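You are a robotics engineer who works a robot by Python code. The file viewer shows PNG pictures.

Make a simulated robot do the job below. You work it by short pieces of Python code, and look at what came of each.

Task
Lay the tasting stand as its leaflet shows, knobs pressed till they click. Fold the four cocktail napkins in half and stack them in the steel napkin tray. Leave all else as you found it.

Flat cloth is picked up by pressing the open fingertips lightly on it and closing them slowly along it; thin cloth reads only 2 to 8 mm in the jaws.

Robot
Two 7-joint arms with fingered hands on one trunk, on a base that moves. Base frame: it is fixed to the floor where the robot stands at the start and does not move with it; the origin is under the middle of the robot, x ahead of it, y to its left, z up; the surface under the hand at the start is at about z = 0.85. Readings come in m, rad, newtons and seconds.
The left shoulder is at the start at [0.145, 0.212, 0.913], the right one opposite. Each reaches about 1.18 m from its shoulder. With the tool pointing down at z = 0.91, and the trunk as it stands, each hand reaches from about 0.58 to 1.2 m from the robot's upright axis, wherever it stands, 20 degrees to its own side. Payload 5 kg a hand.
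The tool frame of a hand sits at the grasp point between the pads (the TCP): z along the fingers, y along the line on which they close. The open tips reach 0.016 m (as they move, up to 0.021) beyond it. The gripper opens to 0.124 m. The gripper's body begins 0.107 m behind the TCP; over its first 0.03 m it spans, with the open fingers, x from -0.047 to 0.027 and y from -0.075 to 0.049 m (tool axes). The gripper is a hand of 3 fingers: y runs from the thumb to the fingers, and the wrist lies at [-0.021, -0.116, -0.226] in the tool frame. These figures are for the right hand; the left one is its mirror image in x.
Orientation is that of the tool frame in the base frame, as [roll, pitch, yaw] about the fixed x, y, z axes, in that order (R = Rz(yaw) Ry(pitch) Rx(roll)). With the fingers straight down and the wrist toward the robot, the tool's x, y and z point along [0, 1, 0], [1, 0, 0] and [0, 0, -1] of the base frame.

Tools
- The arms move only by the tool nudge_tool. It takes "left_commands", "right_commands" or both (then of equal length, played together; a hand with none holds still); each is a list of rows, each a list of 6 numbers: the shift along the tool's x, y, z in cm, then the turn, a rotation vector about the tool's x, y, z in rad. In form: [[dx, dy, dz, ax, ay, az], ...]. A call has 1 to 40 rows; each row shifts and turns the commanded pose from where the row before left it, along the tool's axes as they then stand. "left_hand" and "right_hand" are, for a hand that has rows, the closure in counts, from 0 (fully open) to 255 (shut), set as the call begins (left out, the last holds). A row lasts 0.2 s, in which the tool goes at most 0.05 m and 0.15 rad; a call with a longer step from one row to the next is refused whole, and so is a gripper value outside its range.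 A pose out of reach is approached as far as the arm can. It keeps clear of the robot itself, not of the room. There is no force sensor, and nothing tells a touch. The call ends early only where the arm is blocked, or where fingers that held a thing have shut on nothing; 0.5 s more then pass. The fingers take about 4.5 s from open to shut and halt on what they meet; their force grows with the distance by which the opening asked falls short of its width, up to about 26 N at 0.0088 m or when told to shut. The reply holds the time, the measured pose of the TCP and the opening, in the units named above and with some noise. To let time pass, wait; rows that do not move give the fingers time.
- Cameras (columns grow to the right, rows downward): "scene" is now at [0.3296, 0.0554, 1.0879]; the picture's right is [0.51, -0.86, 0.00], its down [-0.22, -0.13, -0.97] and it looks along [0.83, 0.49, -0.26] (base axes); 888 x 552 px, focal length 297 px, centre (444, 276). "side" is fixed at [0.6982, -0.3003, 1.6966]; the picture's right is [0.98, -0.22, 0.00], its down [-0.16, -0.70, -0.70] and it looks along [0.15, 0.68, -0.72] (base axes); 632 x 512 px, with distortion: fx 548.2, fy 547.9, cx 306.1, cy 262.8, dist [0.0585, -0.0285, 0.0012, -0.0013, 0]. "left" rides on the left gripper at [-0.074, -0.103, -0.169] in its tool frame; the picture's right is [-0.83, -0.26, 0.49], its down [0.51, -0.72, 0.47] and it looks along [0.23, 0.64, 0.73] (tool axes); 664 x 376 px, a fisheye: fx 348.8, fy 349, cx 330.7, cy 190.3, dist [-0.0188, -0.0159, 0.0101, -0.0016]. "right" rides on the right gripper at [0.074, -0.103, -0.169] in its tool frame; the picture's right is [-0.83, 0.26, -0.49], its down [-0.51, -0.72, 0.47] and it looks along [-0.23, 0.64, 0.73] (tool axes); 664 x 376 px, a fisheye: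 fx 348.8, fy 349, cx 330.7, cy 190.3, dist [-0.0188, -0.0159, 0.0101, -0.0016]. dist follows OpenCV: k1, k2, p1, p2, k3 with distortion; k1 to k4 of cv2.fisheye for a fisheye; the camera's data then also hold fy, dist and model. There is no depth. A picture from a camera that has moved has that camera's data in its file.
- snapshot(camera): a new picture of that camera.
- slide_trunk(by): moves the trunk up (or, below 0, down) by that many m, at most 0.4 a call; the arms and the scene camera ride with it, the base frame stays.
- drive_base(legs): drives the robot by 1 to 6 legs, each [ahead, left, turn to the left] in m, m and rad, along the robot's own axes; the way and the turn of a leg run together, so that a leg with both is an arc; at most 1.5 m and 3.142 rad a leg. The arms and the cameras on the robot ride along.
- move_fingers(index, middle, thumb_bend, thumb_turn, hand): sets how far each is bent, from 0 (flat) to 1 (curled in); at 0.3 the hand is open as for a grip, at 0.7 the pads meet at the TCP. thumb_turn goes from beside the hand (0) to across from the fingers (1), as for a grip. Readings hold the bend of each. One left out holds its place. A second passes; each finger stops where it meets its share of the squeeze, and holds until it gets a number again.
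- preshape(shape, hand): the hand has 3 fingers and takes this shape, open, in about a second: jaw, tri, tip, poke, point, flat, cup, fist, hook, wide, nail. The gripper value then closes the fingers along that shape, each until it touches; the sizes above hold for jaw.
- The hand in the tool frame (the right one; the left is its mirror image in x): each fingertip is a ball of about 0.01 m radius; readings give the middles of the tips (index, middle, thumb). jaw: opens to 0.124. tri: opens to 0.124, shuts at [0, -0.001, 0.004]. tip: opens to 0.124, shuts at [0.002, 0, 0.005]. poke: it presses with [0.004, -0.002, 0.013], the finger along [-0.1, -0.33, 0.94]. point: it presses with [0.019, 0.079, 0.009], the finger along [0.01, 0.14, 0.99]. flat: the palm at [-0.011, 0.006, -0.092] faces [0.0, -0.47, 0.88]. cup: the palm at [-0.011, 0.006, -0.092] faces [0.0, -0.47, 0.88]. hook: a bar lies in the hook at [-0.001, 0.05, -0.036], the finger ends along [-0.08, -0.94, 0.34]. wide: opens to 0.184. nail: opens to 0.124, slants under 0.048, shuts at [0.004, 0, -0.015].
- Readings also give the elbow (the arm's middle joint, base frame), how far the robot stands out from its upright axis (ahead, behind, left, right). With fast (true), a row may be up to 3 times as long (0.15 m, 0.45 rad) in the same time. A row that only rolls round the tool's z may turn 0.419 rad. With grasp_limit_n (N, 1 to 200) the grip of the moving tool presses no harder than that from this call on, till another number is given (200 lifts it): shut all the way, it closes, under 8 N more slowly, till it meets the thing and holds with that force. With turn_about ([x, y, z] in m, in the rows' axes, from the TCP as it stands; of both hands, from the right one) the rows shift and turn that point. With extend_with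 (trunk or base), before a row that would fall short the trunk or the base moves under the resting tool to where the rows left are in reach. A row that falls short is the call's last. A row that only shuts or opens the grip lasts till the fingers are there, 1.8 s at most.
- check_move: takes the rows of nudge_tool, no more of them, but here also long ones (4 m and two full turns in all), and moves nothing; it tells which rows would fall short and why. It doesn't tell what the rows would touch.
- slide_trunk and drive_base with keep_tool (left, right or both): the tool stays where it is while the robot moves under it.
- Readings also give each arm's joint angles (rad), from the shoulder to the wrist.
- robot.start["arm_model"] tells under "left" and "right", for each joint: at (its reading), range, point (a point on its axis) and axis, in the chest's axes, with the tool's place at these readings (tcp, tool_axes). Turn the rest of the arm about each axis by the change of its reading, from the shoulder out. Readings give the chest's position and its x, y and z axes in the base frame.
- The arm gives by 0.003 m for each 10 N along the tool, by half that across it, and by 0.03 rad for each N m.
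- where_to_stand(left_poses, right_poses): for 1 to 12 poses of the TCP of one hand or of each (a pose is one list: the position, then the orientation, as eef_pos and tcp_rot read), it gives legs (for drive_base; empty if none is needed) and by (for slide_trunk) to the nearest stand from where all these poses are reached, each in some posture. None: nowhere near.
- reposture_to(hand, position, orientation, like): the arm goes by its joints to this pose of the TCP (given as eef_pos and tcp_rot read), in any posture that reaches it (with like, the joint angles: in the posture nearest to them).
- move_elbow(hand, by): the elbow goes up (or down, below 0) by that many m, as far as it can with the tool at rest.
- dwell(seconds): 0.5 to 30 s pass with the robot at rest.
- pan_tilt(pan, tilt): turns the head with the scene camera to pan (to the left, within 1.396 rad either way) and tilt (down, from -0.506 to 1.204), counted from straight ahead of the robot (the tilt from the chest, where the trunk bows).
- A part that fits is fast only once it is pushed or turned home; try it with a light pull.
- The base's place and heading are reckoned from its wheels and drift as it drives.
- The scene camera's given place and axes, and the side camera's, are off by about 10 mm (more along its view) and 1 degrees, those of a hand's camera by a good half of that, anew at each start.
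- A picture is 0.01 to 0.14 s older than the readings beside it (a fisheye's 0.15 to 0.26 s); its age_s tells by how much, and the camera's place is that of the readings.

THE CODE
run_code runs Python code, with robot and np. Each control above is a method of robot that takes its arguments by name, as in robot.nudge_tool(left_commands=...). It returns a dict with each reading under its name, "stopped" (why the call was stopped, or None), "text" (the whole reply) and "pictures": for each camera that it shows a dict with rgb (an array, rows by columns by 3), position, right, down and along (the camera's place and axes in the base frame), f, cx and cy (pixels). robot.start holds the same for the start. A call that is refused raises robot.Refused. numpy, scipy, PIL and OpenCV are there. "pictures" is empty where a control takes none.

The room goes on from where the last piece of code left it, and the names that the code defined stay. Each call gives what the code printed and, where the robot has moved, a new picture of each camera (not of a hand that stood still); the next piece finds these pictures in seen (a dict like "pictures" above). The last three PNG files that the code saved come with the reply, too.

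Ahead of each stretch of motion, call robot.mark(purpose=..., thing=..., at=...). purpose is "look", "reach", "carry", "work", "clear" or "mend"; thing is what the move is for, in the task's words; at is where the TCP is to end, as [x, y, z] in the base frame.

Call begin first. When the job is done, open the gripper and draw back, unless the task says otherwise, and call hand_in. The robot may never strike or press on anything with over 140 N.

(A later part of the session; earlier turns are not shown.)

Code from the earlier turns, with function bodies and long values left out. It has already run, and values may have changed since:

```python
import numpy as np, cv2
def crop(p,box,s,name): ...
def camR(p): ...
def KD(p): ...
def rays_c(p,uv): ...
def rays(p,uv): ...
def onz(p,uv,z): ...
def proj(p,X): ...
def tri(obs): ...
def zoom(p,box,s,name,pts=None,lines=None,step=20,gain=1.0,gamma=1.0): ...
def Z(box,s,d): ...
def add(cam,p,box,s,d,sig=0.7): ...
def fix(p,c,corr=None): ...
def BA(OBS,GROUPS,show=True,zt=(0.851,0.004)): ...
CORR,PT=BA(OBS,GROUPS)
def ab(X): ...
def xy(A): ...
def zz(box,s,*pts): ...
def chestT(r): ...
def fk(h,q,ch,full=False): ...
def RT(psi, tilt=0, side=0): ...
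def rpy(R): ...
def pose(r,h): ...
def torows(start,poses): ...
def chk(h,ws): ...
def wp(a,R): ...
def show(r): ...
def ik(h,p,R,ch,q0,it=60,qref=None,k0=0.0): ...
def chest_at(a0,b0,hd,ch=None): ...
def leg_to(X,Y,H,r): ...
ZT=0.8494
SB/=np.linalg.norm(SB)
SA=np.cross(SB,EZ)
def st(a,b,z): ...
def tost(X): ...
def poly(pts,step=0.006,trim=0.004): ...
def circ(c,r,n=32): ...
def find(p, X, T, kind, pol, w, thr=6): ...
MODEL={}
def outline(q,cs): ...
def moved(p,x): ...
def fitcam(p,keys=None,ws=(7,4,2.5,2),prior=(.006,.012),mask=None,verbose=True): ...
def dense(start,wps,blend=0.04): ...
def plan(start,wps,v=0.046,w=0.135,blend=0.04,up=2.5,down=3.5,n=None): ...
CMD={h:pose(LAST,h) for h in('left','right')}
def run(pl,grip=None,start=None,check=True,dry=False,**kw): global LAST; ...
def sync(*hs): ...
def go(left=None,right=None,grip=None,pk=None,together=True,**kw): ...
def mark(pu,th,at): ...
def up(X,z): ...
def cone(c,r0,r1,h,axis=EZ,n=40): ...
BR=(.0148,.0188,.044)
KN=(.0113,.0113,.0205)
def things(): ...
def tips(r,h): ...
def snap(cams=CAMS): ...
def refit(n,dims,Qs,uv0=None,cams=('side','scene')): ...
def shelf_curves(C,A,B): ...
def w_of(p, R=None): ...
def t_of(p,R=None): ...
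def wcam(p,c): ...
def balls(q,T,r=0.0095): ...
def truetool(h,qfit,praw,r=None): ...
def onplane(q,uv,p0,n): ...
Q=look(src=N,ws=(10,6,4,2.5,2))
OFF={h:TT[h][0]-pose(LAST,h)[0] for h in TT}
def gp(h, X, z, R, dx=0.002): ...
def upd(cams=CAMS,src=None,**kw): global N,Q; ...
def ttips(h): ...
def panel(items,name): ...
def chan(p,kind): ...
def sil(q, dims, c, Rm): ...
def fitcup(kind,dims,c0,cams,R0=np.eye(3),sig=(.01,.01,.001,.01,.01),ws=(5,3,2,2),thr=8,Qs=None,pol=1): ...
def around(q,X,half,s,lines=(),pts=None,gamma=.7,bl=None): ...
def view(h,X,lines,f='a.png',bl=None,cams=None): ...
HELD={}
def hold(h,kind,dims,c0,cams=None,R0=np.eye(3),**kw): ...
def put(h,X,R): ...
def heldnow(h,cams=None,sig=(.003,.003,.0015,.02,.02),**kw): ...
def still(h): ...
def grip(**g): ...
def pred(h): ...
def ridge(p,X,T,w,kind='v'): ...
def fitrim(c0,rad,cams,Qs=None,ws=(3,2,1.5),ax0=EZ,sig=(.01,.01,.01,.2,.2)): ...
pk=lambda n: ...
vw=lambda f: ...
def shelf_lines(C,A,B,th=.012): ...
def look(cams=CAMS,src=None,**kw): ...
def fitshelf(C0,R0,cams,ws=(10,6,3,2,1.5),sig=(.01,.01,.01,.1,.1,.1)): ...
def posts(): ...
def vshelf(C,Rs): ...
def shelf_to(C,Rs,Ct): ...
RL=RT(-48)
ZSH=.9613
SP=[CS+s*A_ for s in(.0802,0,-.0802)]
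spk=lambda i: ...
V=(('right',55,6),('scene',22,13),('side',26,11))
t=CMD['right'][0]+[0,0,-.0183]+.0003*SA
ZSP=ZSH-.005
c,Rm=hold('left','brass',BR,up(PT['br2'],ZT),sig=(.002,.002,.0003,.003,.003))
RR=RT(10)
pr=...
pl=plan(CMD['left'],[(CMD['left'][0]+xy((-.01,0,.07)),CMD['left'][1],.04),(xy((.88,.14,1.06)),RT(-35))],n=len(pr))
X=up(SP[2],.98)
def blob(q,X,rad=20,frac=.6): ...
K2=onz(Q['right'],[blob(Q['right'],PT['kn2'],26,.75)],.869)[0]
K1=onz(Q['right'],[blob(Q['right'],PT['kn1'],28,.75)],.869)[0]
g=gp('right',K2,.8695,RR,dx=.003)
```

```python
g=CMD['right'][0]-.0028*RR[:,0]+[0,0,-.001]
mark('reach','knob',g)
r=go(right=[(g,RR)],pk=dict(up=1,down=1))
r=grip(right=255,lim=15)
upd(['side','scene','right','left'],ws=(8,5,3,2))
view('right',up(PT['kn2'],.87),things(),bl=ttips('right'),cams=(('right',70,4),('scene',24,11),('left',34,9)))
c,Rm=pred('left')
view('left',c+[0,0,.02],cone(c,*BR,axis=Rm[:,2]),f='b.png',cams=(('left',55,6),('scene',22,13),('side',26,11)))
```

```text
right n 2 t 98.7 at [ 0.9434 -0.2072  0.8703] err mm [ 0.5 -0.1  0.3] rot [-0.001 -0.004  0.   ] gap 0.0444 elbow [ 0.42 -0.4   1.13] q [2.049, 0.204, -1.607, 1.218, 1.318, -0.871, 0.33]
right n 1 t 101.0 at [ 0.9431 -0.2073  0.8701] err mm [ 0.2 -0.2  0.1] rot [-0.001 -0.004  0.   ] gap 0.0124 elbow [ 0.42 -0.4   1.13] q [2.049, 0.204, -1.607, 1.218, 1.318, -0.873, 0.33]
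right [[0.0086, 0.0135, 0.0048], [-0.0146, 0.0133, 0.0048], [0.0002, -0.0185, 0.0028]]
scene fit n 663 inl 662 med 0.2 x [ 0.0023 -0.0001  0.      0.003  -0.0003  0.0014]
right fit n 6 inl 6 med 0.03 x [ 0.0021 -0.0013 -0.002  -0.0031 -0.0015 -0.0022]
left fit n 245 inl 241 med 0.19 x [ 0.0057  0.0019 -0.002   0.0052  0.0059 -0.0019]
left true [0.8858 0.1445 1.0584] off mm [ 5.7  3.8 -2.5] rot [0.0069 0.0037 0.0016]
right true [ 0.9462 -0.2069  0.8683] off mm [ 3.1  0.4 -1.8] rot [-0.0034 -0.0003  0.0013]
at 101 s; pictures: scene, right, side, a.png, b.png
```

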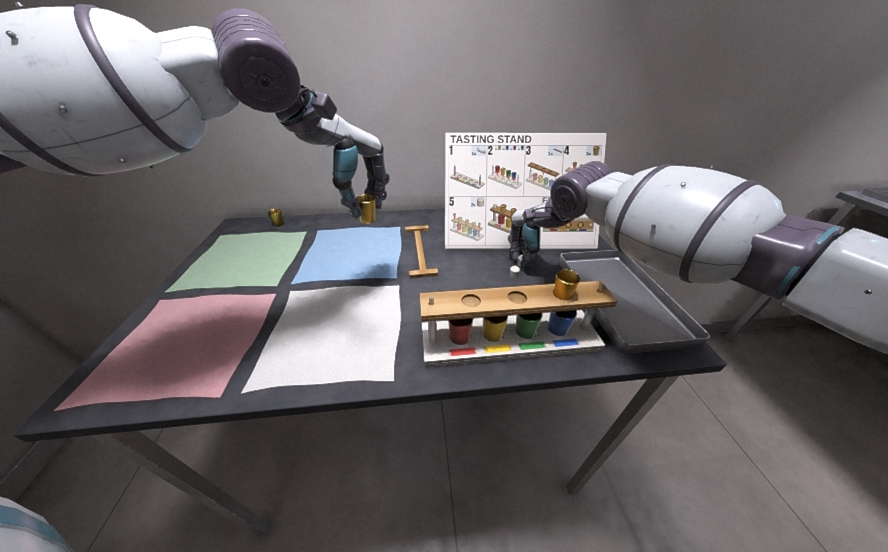

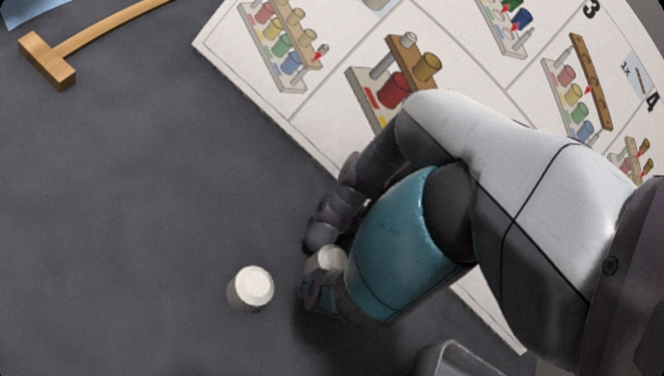

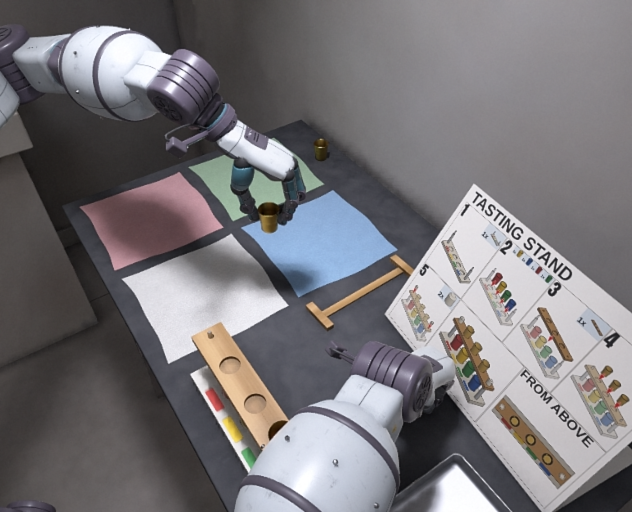

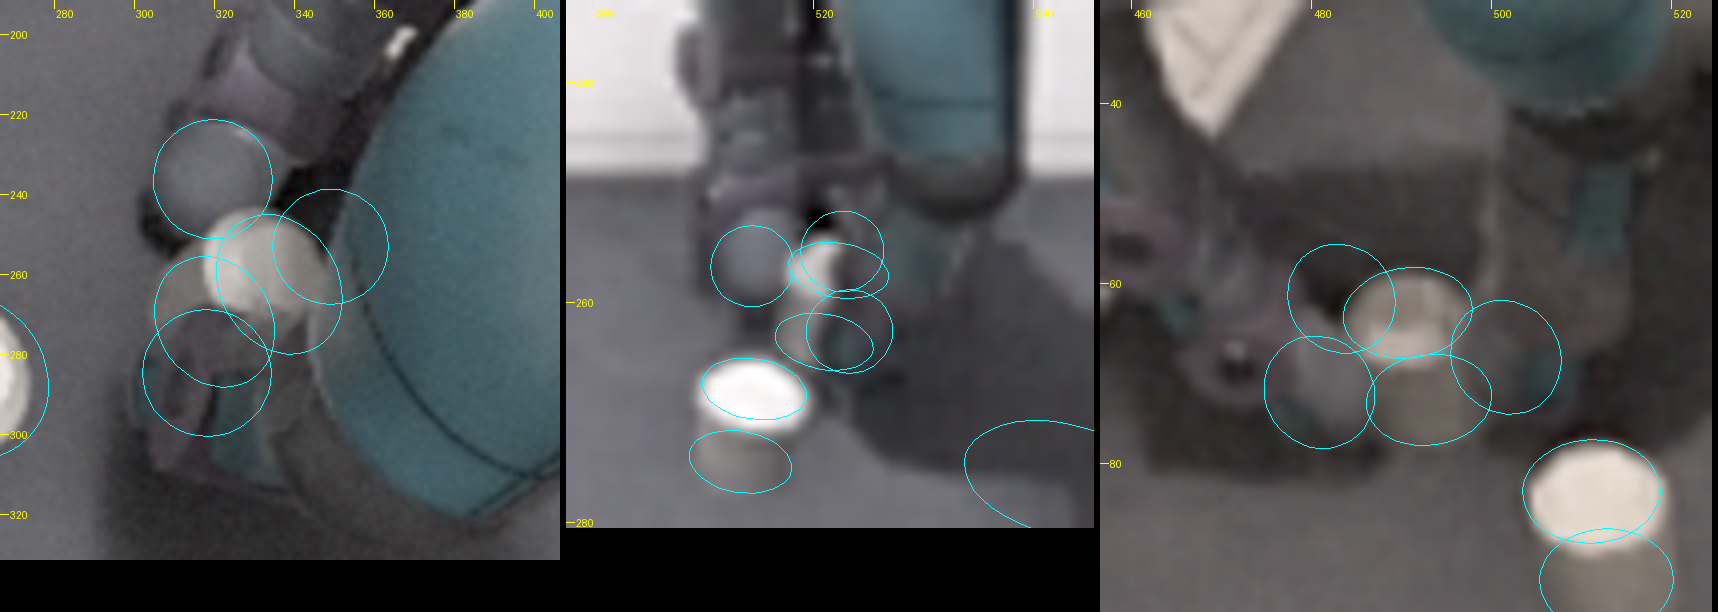

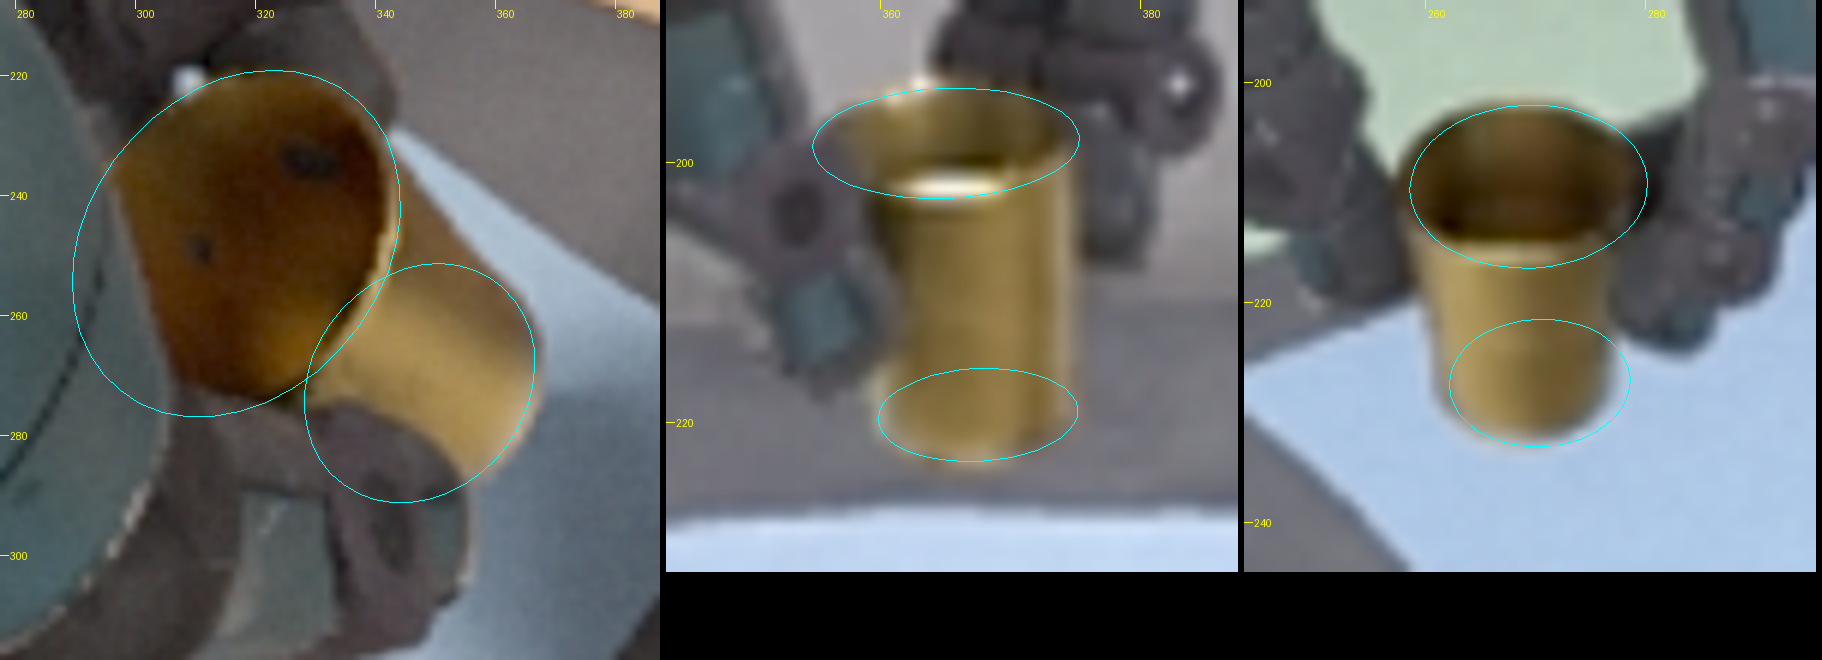

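```python
HELD['right']=('knob',KN,np.array([-.003,-.0008,.0188]),np.diag([1.,-1,-1]))
HELD['left']=('brass',BR,np.array([.0005,-.0012,.0336]),np.diag([1.,-1,-1]))
sync(); RL=RT(-25); OFF['left']=xy((.006,.001,-.0005)); t=put('left',up(SP[1],.972),RL)
mark('carry','brass cup',t)
pr=plan(CMD['right'],[(CMD['right'][0]+xy((-.01,0,.08)),CMD['right'][1],.04),(xy((.80,-.45,1.04)),RT(0))])
pl=plan(CMD['left'],[(up(t,1.065),RL,.035),(t,RL)],n=len(pr)-3); pl=[CMD['left']]*3+pl
r=run({'left':pl,'right':pr})
upd(['side','scene','left'],ws=(8,5,3,2))
c,Rm=pred('left'); print('pred',tost(c),'to pocket',tost(SP[1])-tost(c))
VL=(('left',55,6),('scene',22,13),('side',26,11))
view('left',c+[0,0,.015],cone(c,*BR,axis=Rm[:,2])+spk(1),cams=VL)
view('left',c+[0,0,.015],[],f='b.png',cams=VL)
```

```text
left n 14 t 104.3 at [ 0.7016 -0.1175  1.0061] err mm [ 0.4 -1.   0. ] rot [0.002 0.001 0.004] gap 0.0244 elbow [0.74 0.36 1.33] q [-0.508, 2.334, 1.161, 2.278, 1.155, -1.354, 1.681]
right n 14 t 104.3 at [ 0.8001 -0.4504  1.0404] err mm [ 0.1 -0.4  0.4] rot [ 0.    -0.001  0.006] gap 0.0136 elbow [ 0.25 -0.52  1.2 ] q [2.206, 0.641, -1.489, 1.417, 1.487, -1.075, 0.209]
scene fit n 629 inl 627 med 0.17 x [ 0.0019 -0.0004 -0.      0.0032 -0.0009  0.0014]
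left fit n 214 inl 214 med 0.18 x [ 0.0043  0.0011 -0.0015  0.0047 -0.0027 -0.0084]
left true [ 0.7081 -0.116   1.0052] off mm [ 6.6  1.5 -0.9] rot [ 0.0035 -0.0042 -0.0049]
pred [ 0.0018 -0.0002  0.9716] to pocket [-0.0011  0.0004 -0.0103]
at 104 s; pictures: scene, right, left, side, a.png, b.png
```

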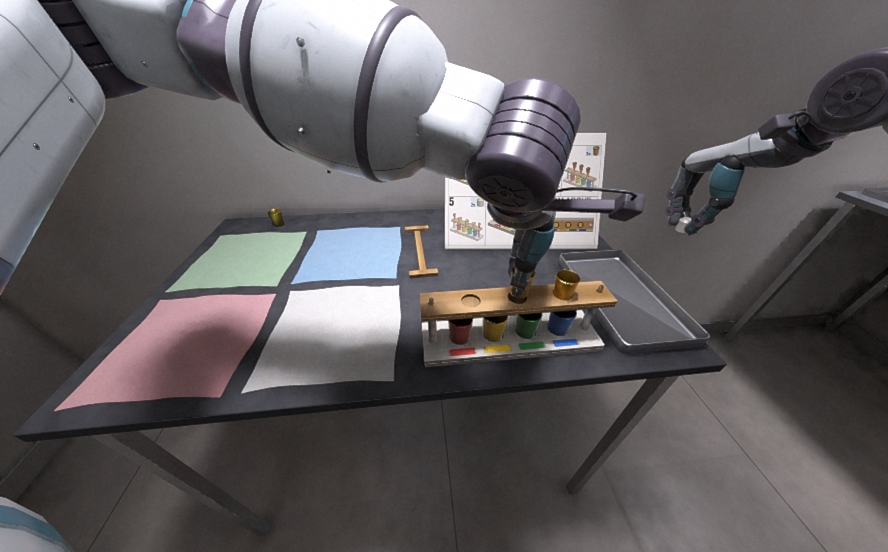

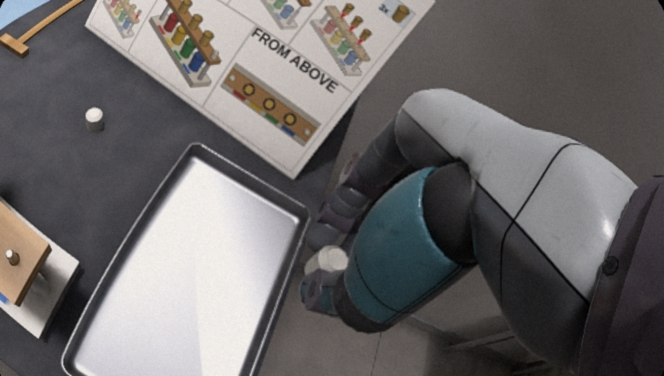

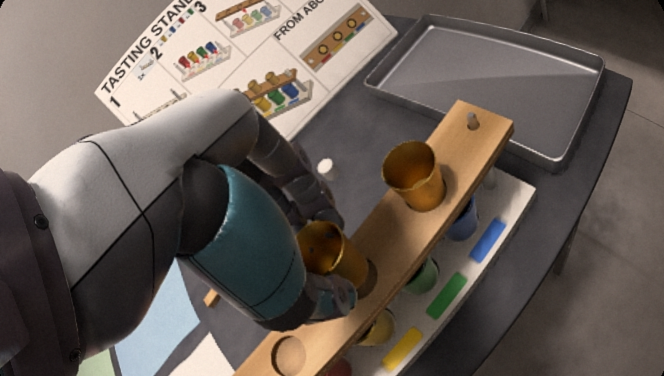

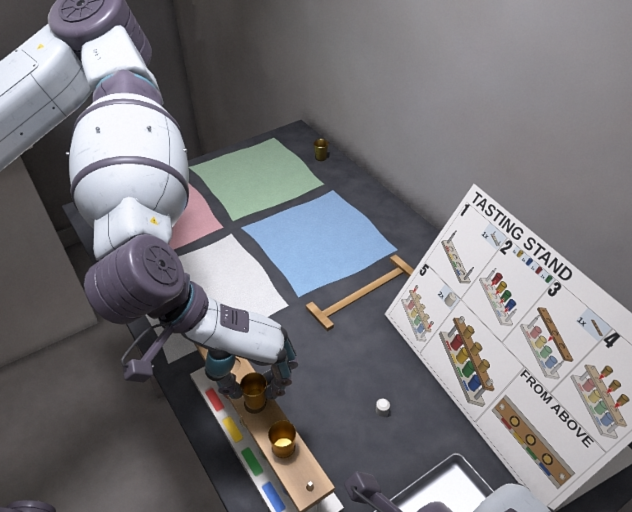

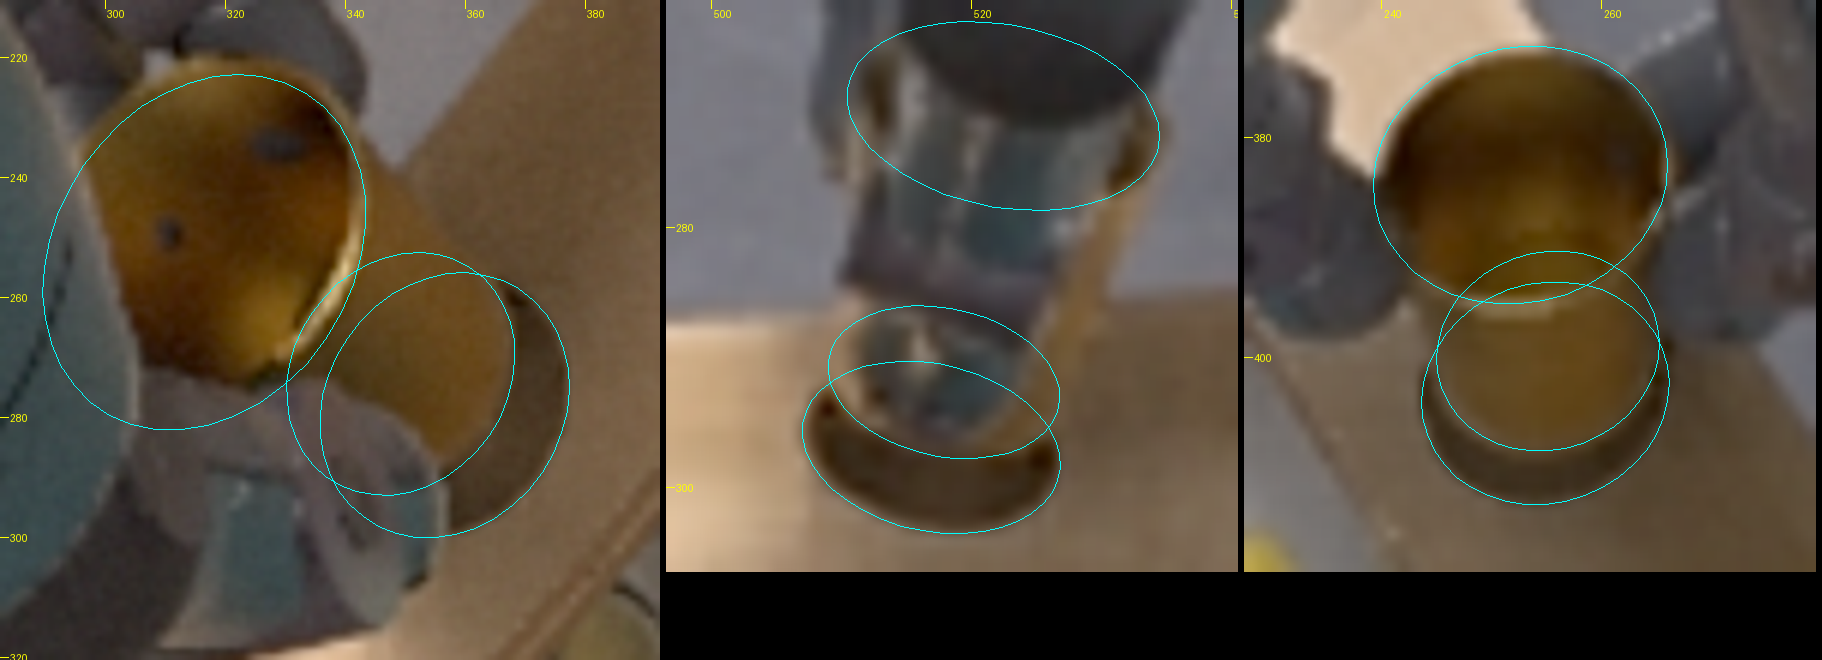

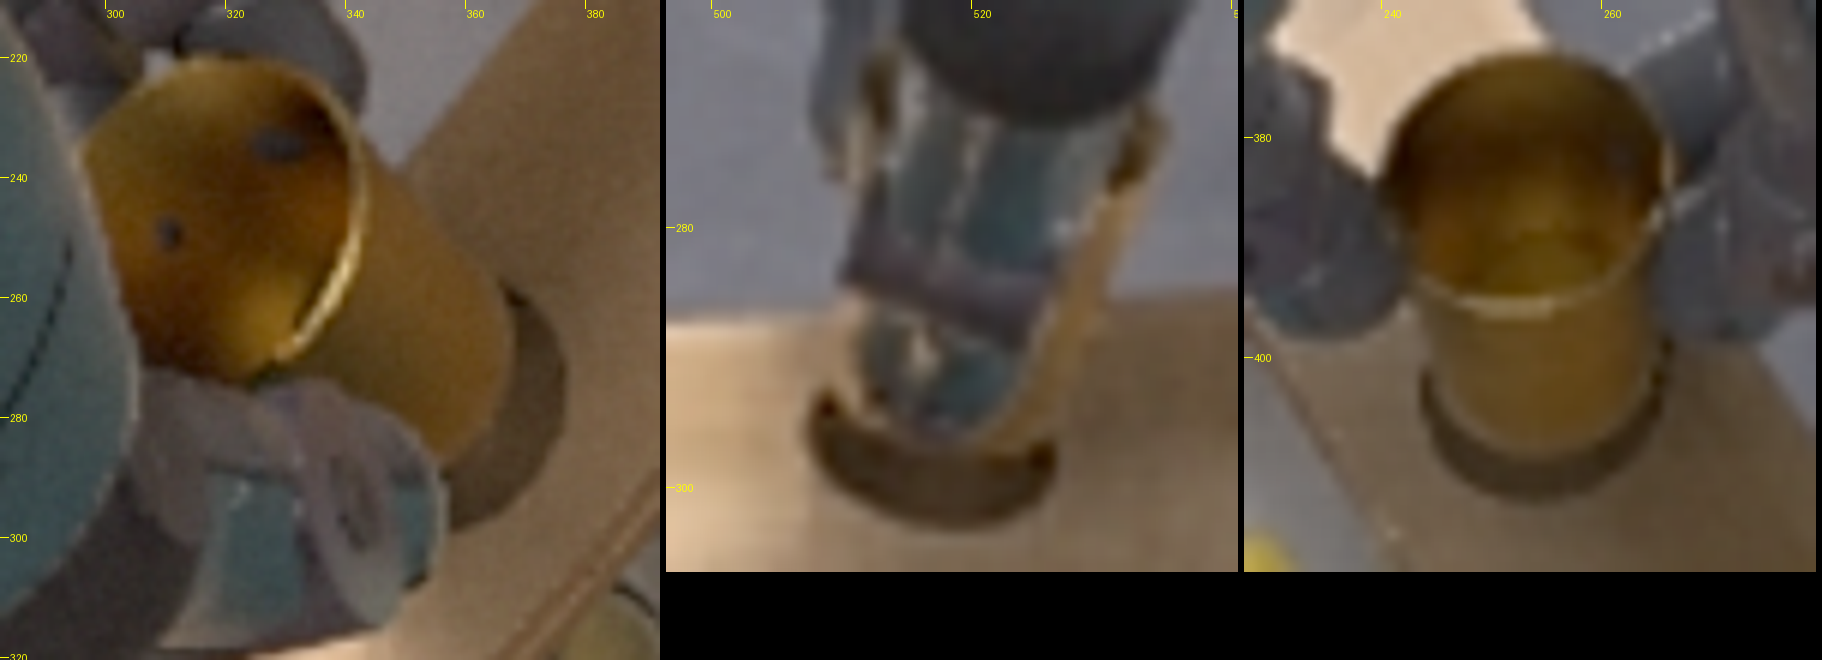

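```python
t=CMD['left'][0]-.0011*SA+.0009*SB+[0,0,-.0158]
mark('carry','brass cup',t)
r=go(left=[(t+[0,0,.010],CMD['left'][1]),(t,CMD['left'][1])],pk=dict(v=.006,up=1,down=2,blend=.002))
MODEL.pop('sp1')
upd(['side','scene','left'],ws=(8,5,3,2))
c,Rm=pred('left'); print('pred',tost(c))
view('left',up(SP[1],.975),cone(up(SP[1],ZSP),*BR)+spk(1),cams=VL)
```

```text
left n 5 t 105.5 at [ 0.7004 -0.1164  0.9907] err mm [ 0.3 -0.8  0.4] rot [0.002 0.001 0.005] gap 0.0244 elbow [0.74 0.36 1.32] q [-0.525, 2.335, 1.141, 2.286, 1.124, -1.344, 1.703]
scene fit n 612 inl 611 med 0.17 x [ 0.0021 -0.0001  0.0001  0.0029 -0.0006  0.0013]
left fit n 204 inl 204 med 0.18 x [ 0.0046  0.0004 -0.0006  0.004  -0.0034 -0.0001]
left true [ 0.7069 -0.1149  0.9908] off mm [6.5 1.6 0.1] rot [ 0.0026 -0.0045  0.0034]
pred [0.0006 0.0009 0.9572]
at 106 s; pictures: scene, left, side, a.png
```

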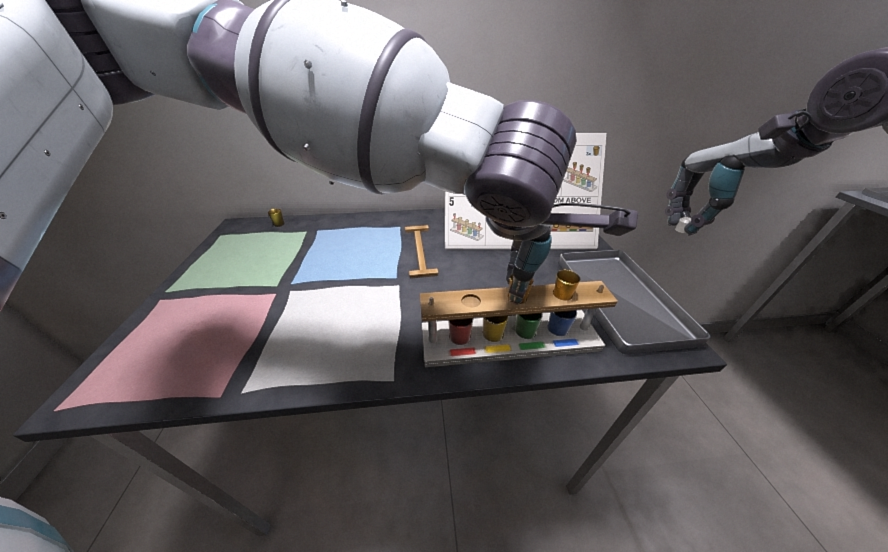

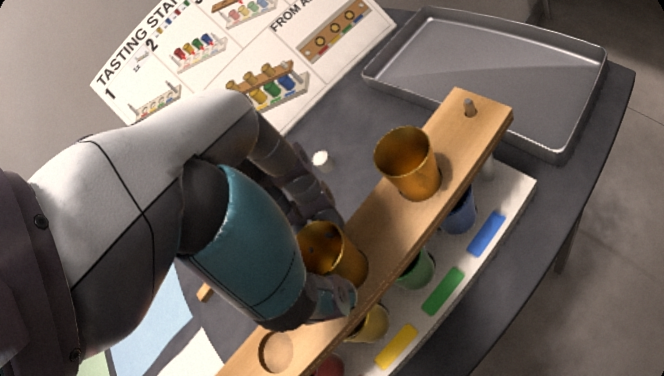

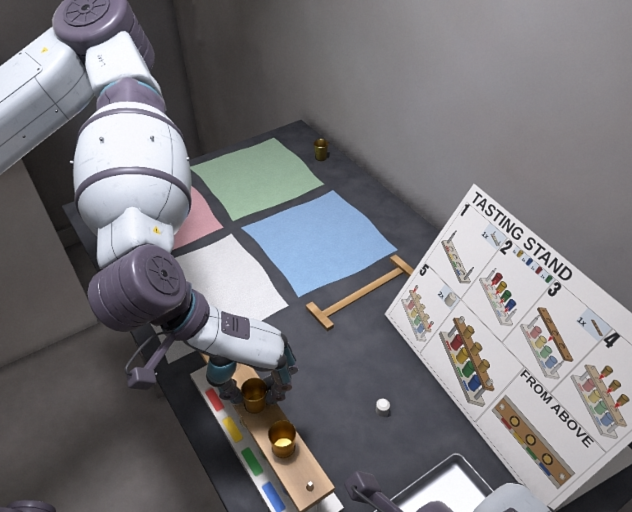

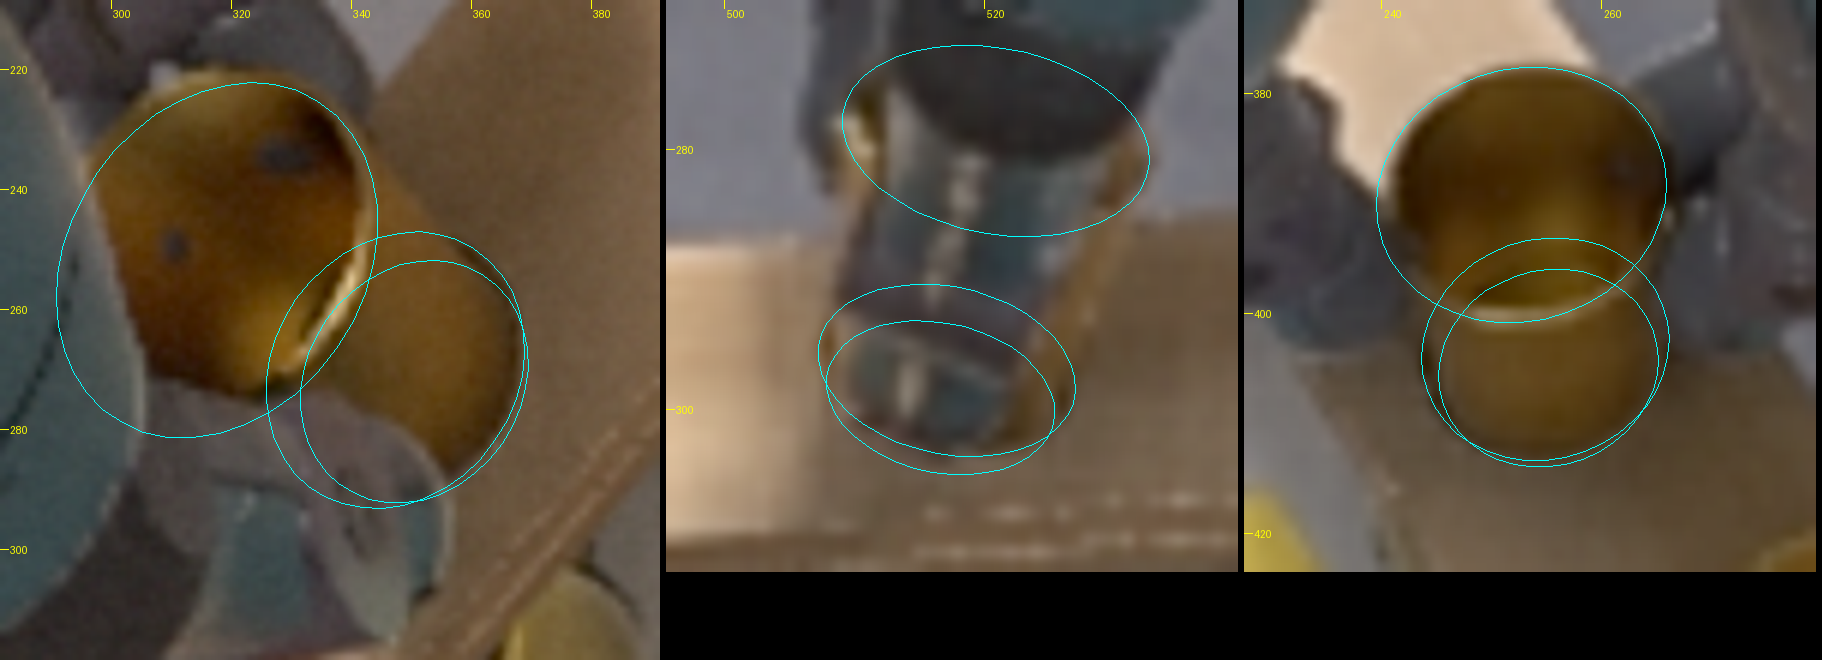

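```python
mark('clear','brass cup',CMD['left'][0]+[0,0,.05])
r=grip(left=150)
sync('left'); RL=RT(52); OFF['left']=xy((.002,.008,-.002)); g=gp('left',PT['br3'],.8825,RL)
mark('reach','brass cup',g+[0,0,.042])
r=go(left=[(up(CMD['left'][0],1.06),CMD['left'][1],.025),(xy((1.16,.44,1.0)),RT(45),.06),(g+[0,0,.042],RL)],grip={'left':140})
if r:
    upd(['side','scene','left'],ws=(12,8,5,3,2))
    view('left',up(PT['br3'],.89),cone(up(PT['br3'],ZT),*BR),f='c.png',bl=ttips('left'),cams=(('left',80,4),('scene',26,11),('side',36,8)))
    panel([around(Q[k],up(SP[1],.98),hf,s,cone(up(SP[1],ZSP),*BR)+cone(up(SP[2],ZSP),*BR),gamma=.8) for k,hf,s in(('scene',70,6),('side',70,6))],'b.png')
```

```text
left n 1 t 107.2 at [ 0.7004 -0.1163  0.9909] err mm [ 0.4 -0.7  0.6] rot [0.002 0.001 0.004] gap 0.0504 elbow [0.74 0.36 1.32] q [-0.524, 2.335, 1.141, 2.286, 1.124, -1.344, 1.703]
left [[-0.0095, 0.0356, 0.0043], [0.0152, 0.0352, 0.0051], [0.0004, -0.0365, 0.0041]]
left n 23 t 112.3 at [1.2225 0.4752 0.9232] err mm [ 0.8 -1.  -3.3] rot [-0.002 -0.001  0.002] gap 0.0542 elbow [0.71 0.5  1.22] q [-0.682, 1.991, 0.935, 0.951, 1.23, -1.216, 1.408]
scene fit n 638 inl 637 med 0.18 x [ 0.0028 -0.0003 -0.      0.0032  0.0002  0.0016]
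left fit n 11 inl 11 med 0.08 x [ 0.0026  0.0022  0.0011  0.0023  0.0029 -0.0079]
left true [1.2256 0.481  0.9247] off mm [3.  5.9 1.5] rot [ 0.0031  0.002  -0.0044]
at 112 s; pictures: scene, left, side, c.png, b.png
```

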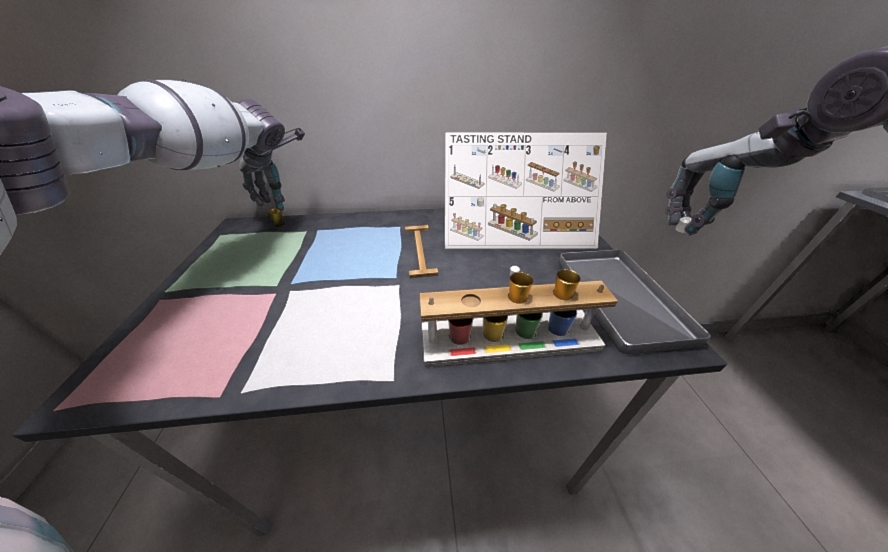

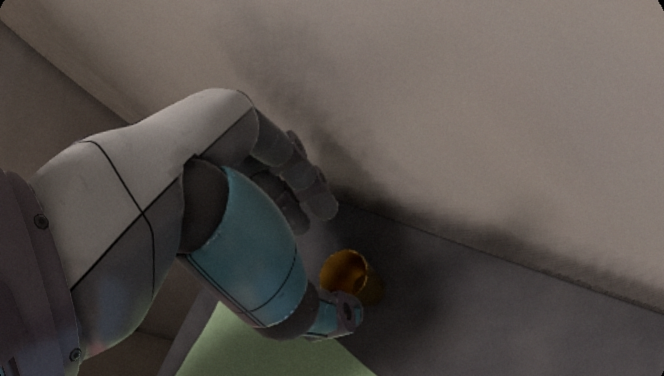

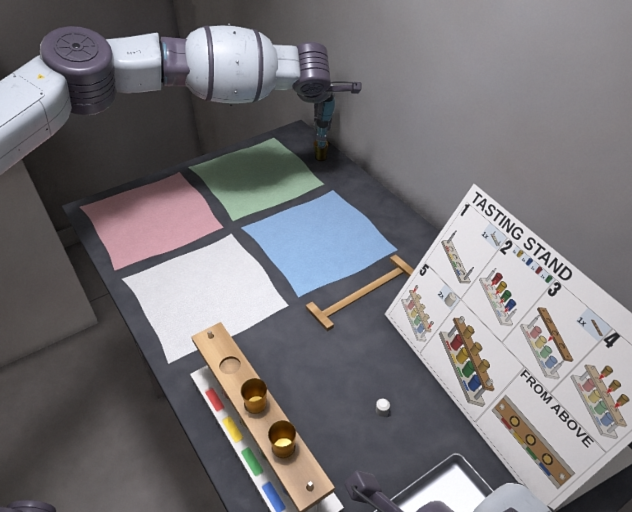

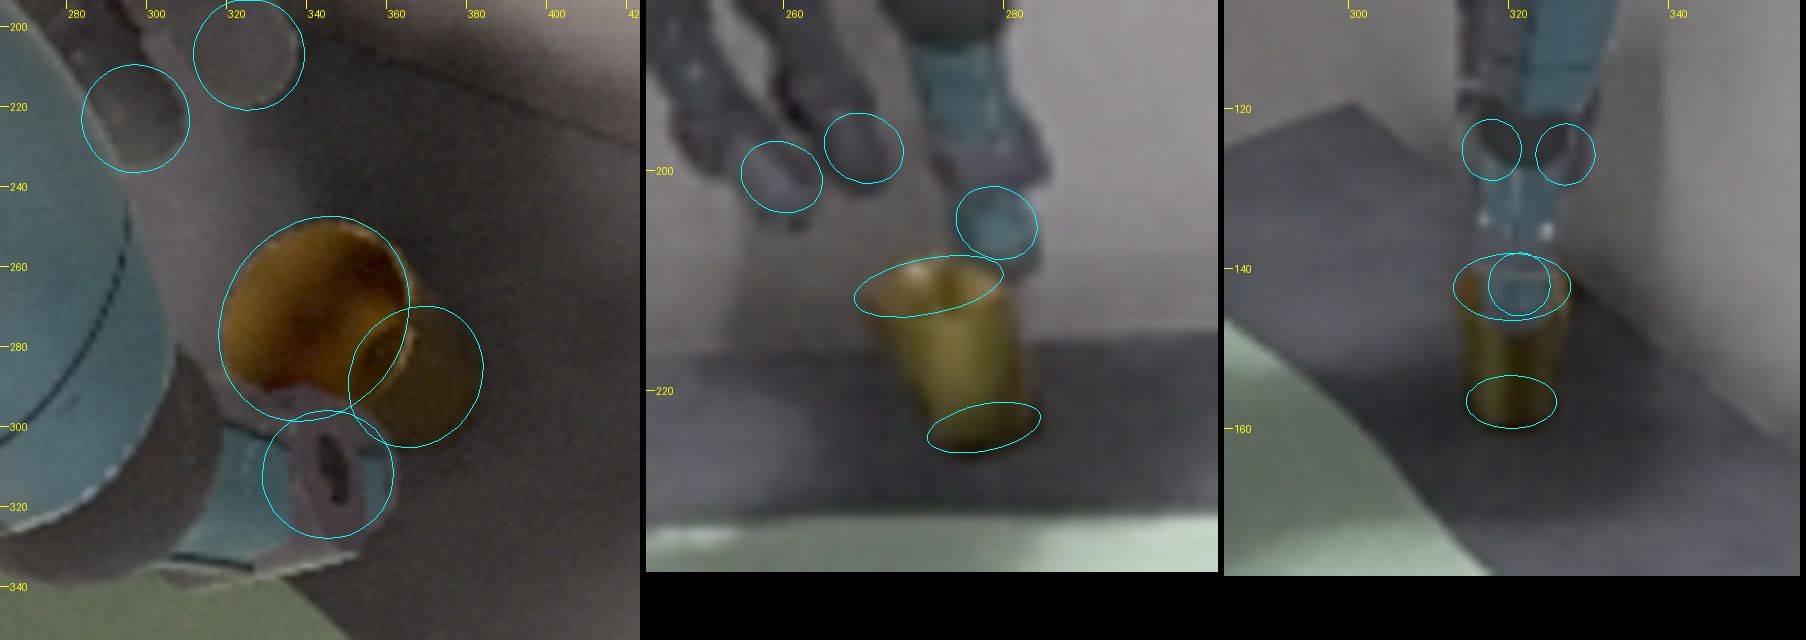

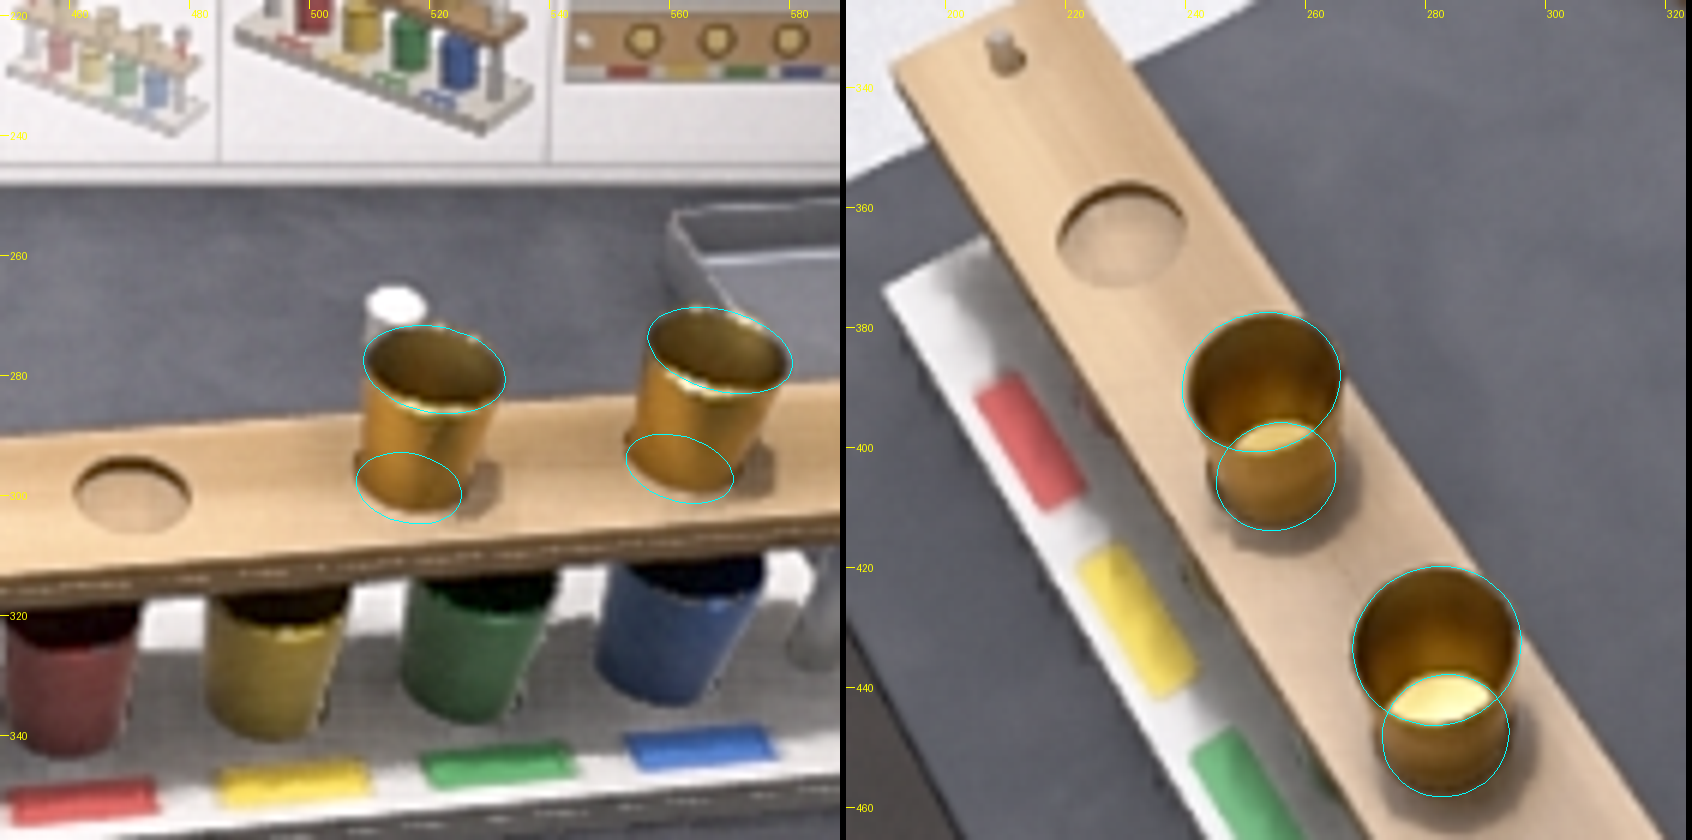

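```python
K3=onz(Q['left'],[proj(Q['left'],PT['br3'])[0]+[1.0,1.3]],.8934)[0]
sync('left'); OFF['left'][2]=-.001; g=gp('left',K3,.8825,RL); print(ab(g-CMD['left'][0]))
mark('reach','brass cup',g)
r=go(left=[(up(g,.915),RL),(g,RL)],pk=dict(v=.02,up=1.5,down=2.5,blend=.005))
r=grip(left=255,lim=9)
assert .02<r['left_finger_gap']<.031
sync('left'); RL=RT(-12); OFF['left']=xy((.0062,.0013,-.0007)); t=put('left',up(SP[0],.972),RL)
mark('carry','brass cup',t)
r=go(left=[(CMD['left'][0]+xy((-.012,0,.07)),CMD['left'][1],.04),(xy((.76,.02,1.07)),RT(-8),.05),(up(t,1.06),RL,.02),(t,RL)])
upd(['side','scene','left'],ws=(8,5,3,2))
c,Rm=pred('left'); print('pred',tost(c),'to pocket',tost(SP[0])-tost(c))
view('left',c+[0,0,.015],cone(c,*BR,axis=Rm[:,2])+spk(0),cams=VL)
view('left',c+[0,0,.015],[],f='b.png',cams=VL)
```

```text
[-0.0023  0.0019 -0.0397]
left n 5 t 113.6 at [1.2202 0.4774 0.8836] err mm [-0.   0.3  0.1] rot [-0.002 -0.001  0.002] gap 0.0542 elbow [0.71 0.5  1.21] q [-0.737, 1.993, 0.918, 0.951, 1.241, -1.161, 1.447]
left n 1 t 115.7 at [1.2203 0.4773 0.8838] err mm [0.1 0.3 0.3] rot [-0.002 -0.001  0.002] gap 0.0248 elbow [0.71 0.5  1.21] q [-0.737, 1.993, 0.918, 0.951, 1.239, -1.161, 1.447]
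left [[-0.0094, 0.0203, 0.0053], [0.0161, 0.0197, 0.0048], [0.0, -0.0262, 0.003]]
left n 22 t 120.6 at [ 0.6975 -0.0342  1.0062] err mm [-2.7  2.2 -0.1] rot [ 0.006  0.    -0.007] gap 0.0232 elbow [0.72 0.42 1.32] q [-0.445, 2.208, 1.115, 2.407, 1.175, -1.496, 1.841]
scene fit n 616 inl 613 med 0.17 x [ 0.0023  0.0001 -0.0001  0.0029 -0.0005  0.0015]
left fit n 287 inl 286 med 0.16 x [0.0064 0.     0.     0.0045 0.0005 0.0012]
left true [ 0.7046 -0.0331  1.0066] off mm [7.2 1.1 0.4] rot [ 0.0044 -0.0011  0.0047]
pred [-0.0007  0.0827  0.973 ] to pocket [ 0.0017 -0.0024 -0.0117]
at 121 s; pictures: scene, left, side, a.png, b.png
```

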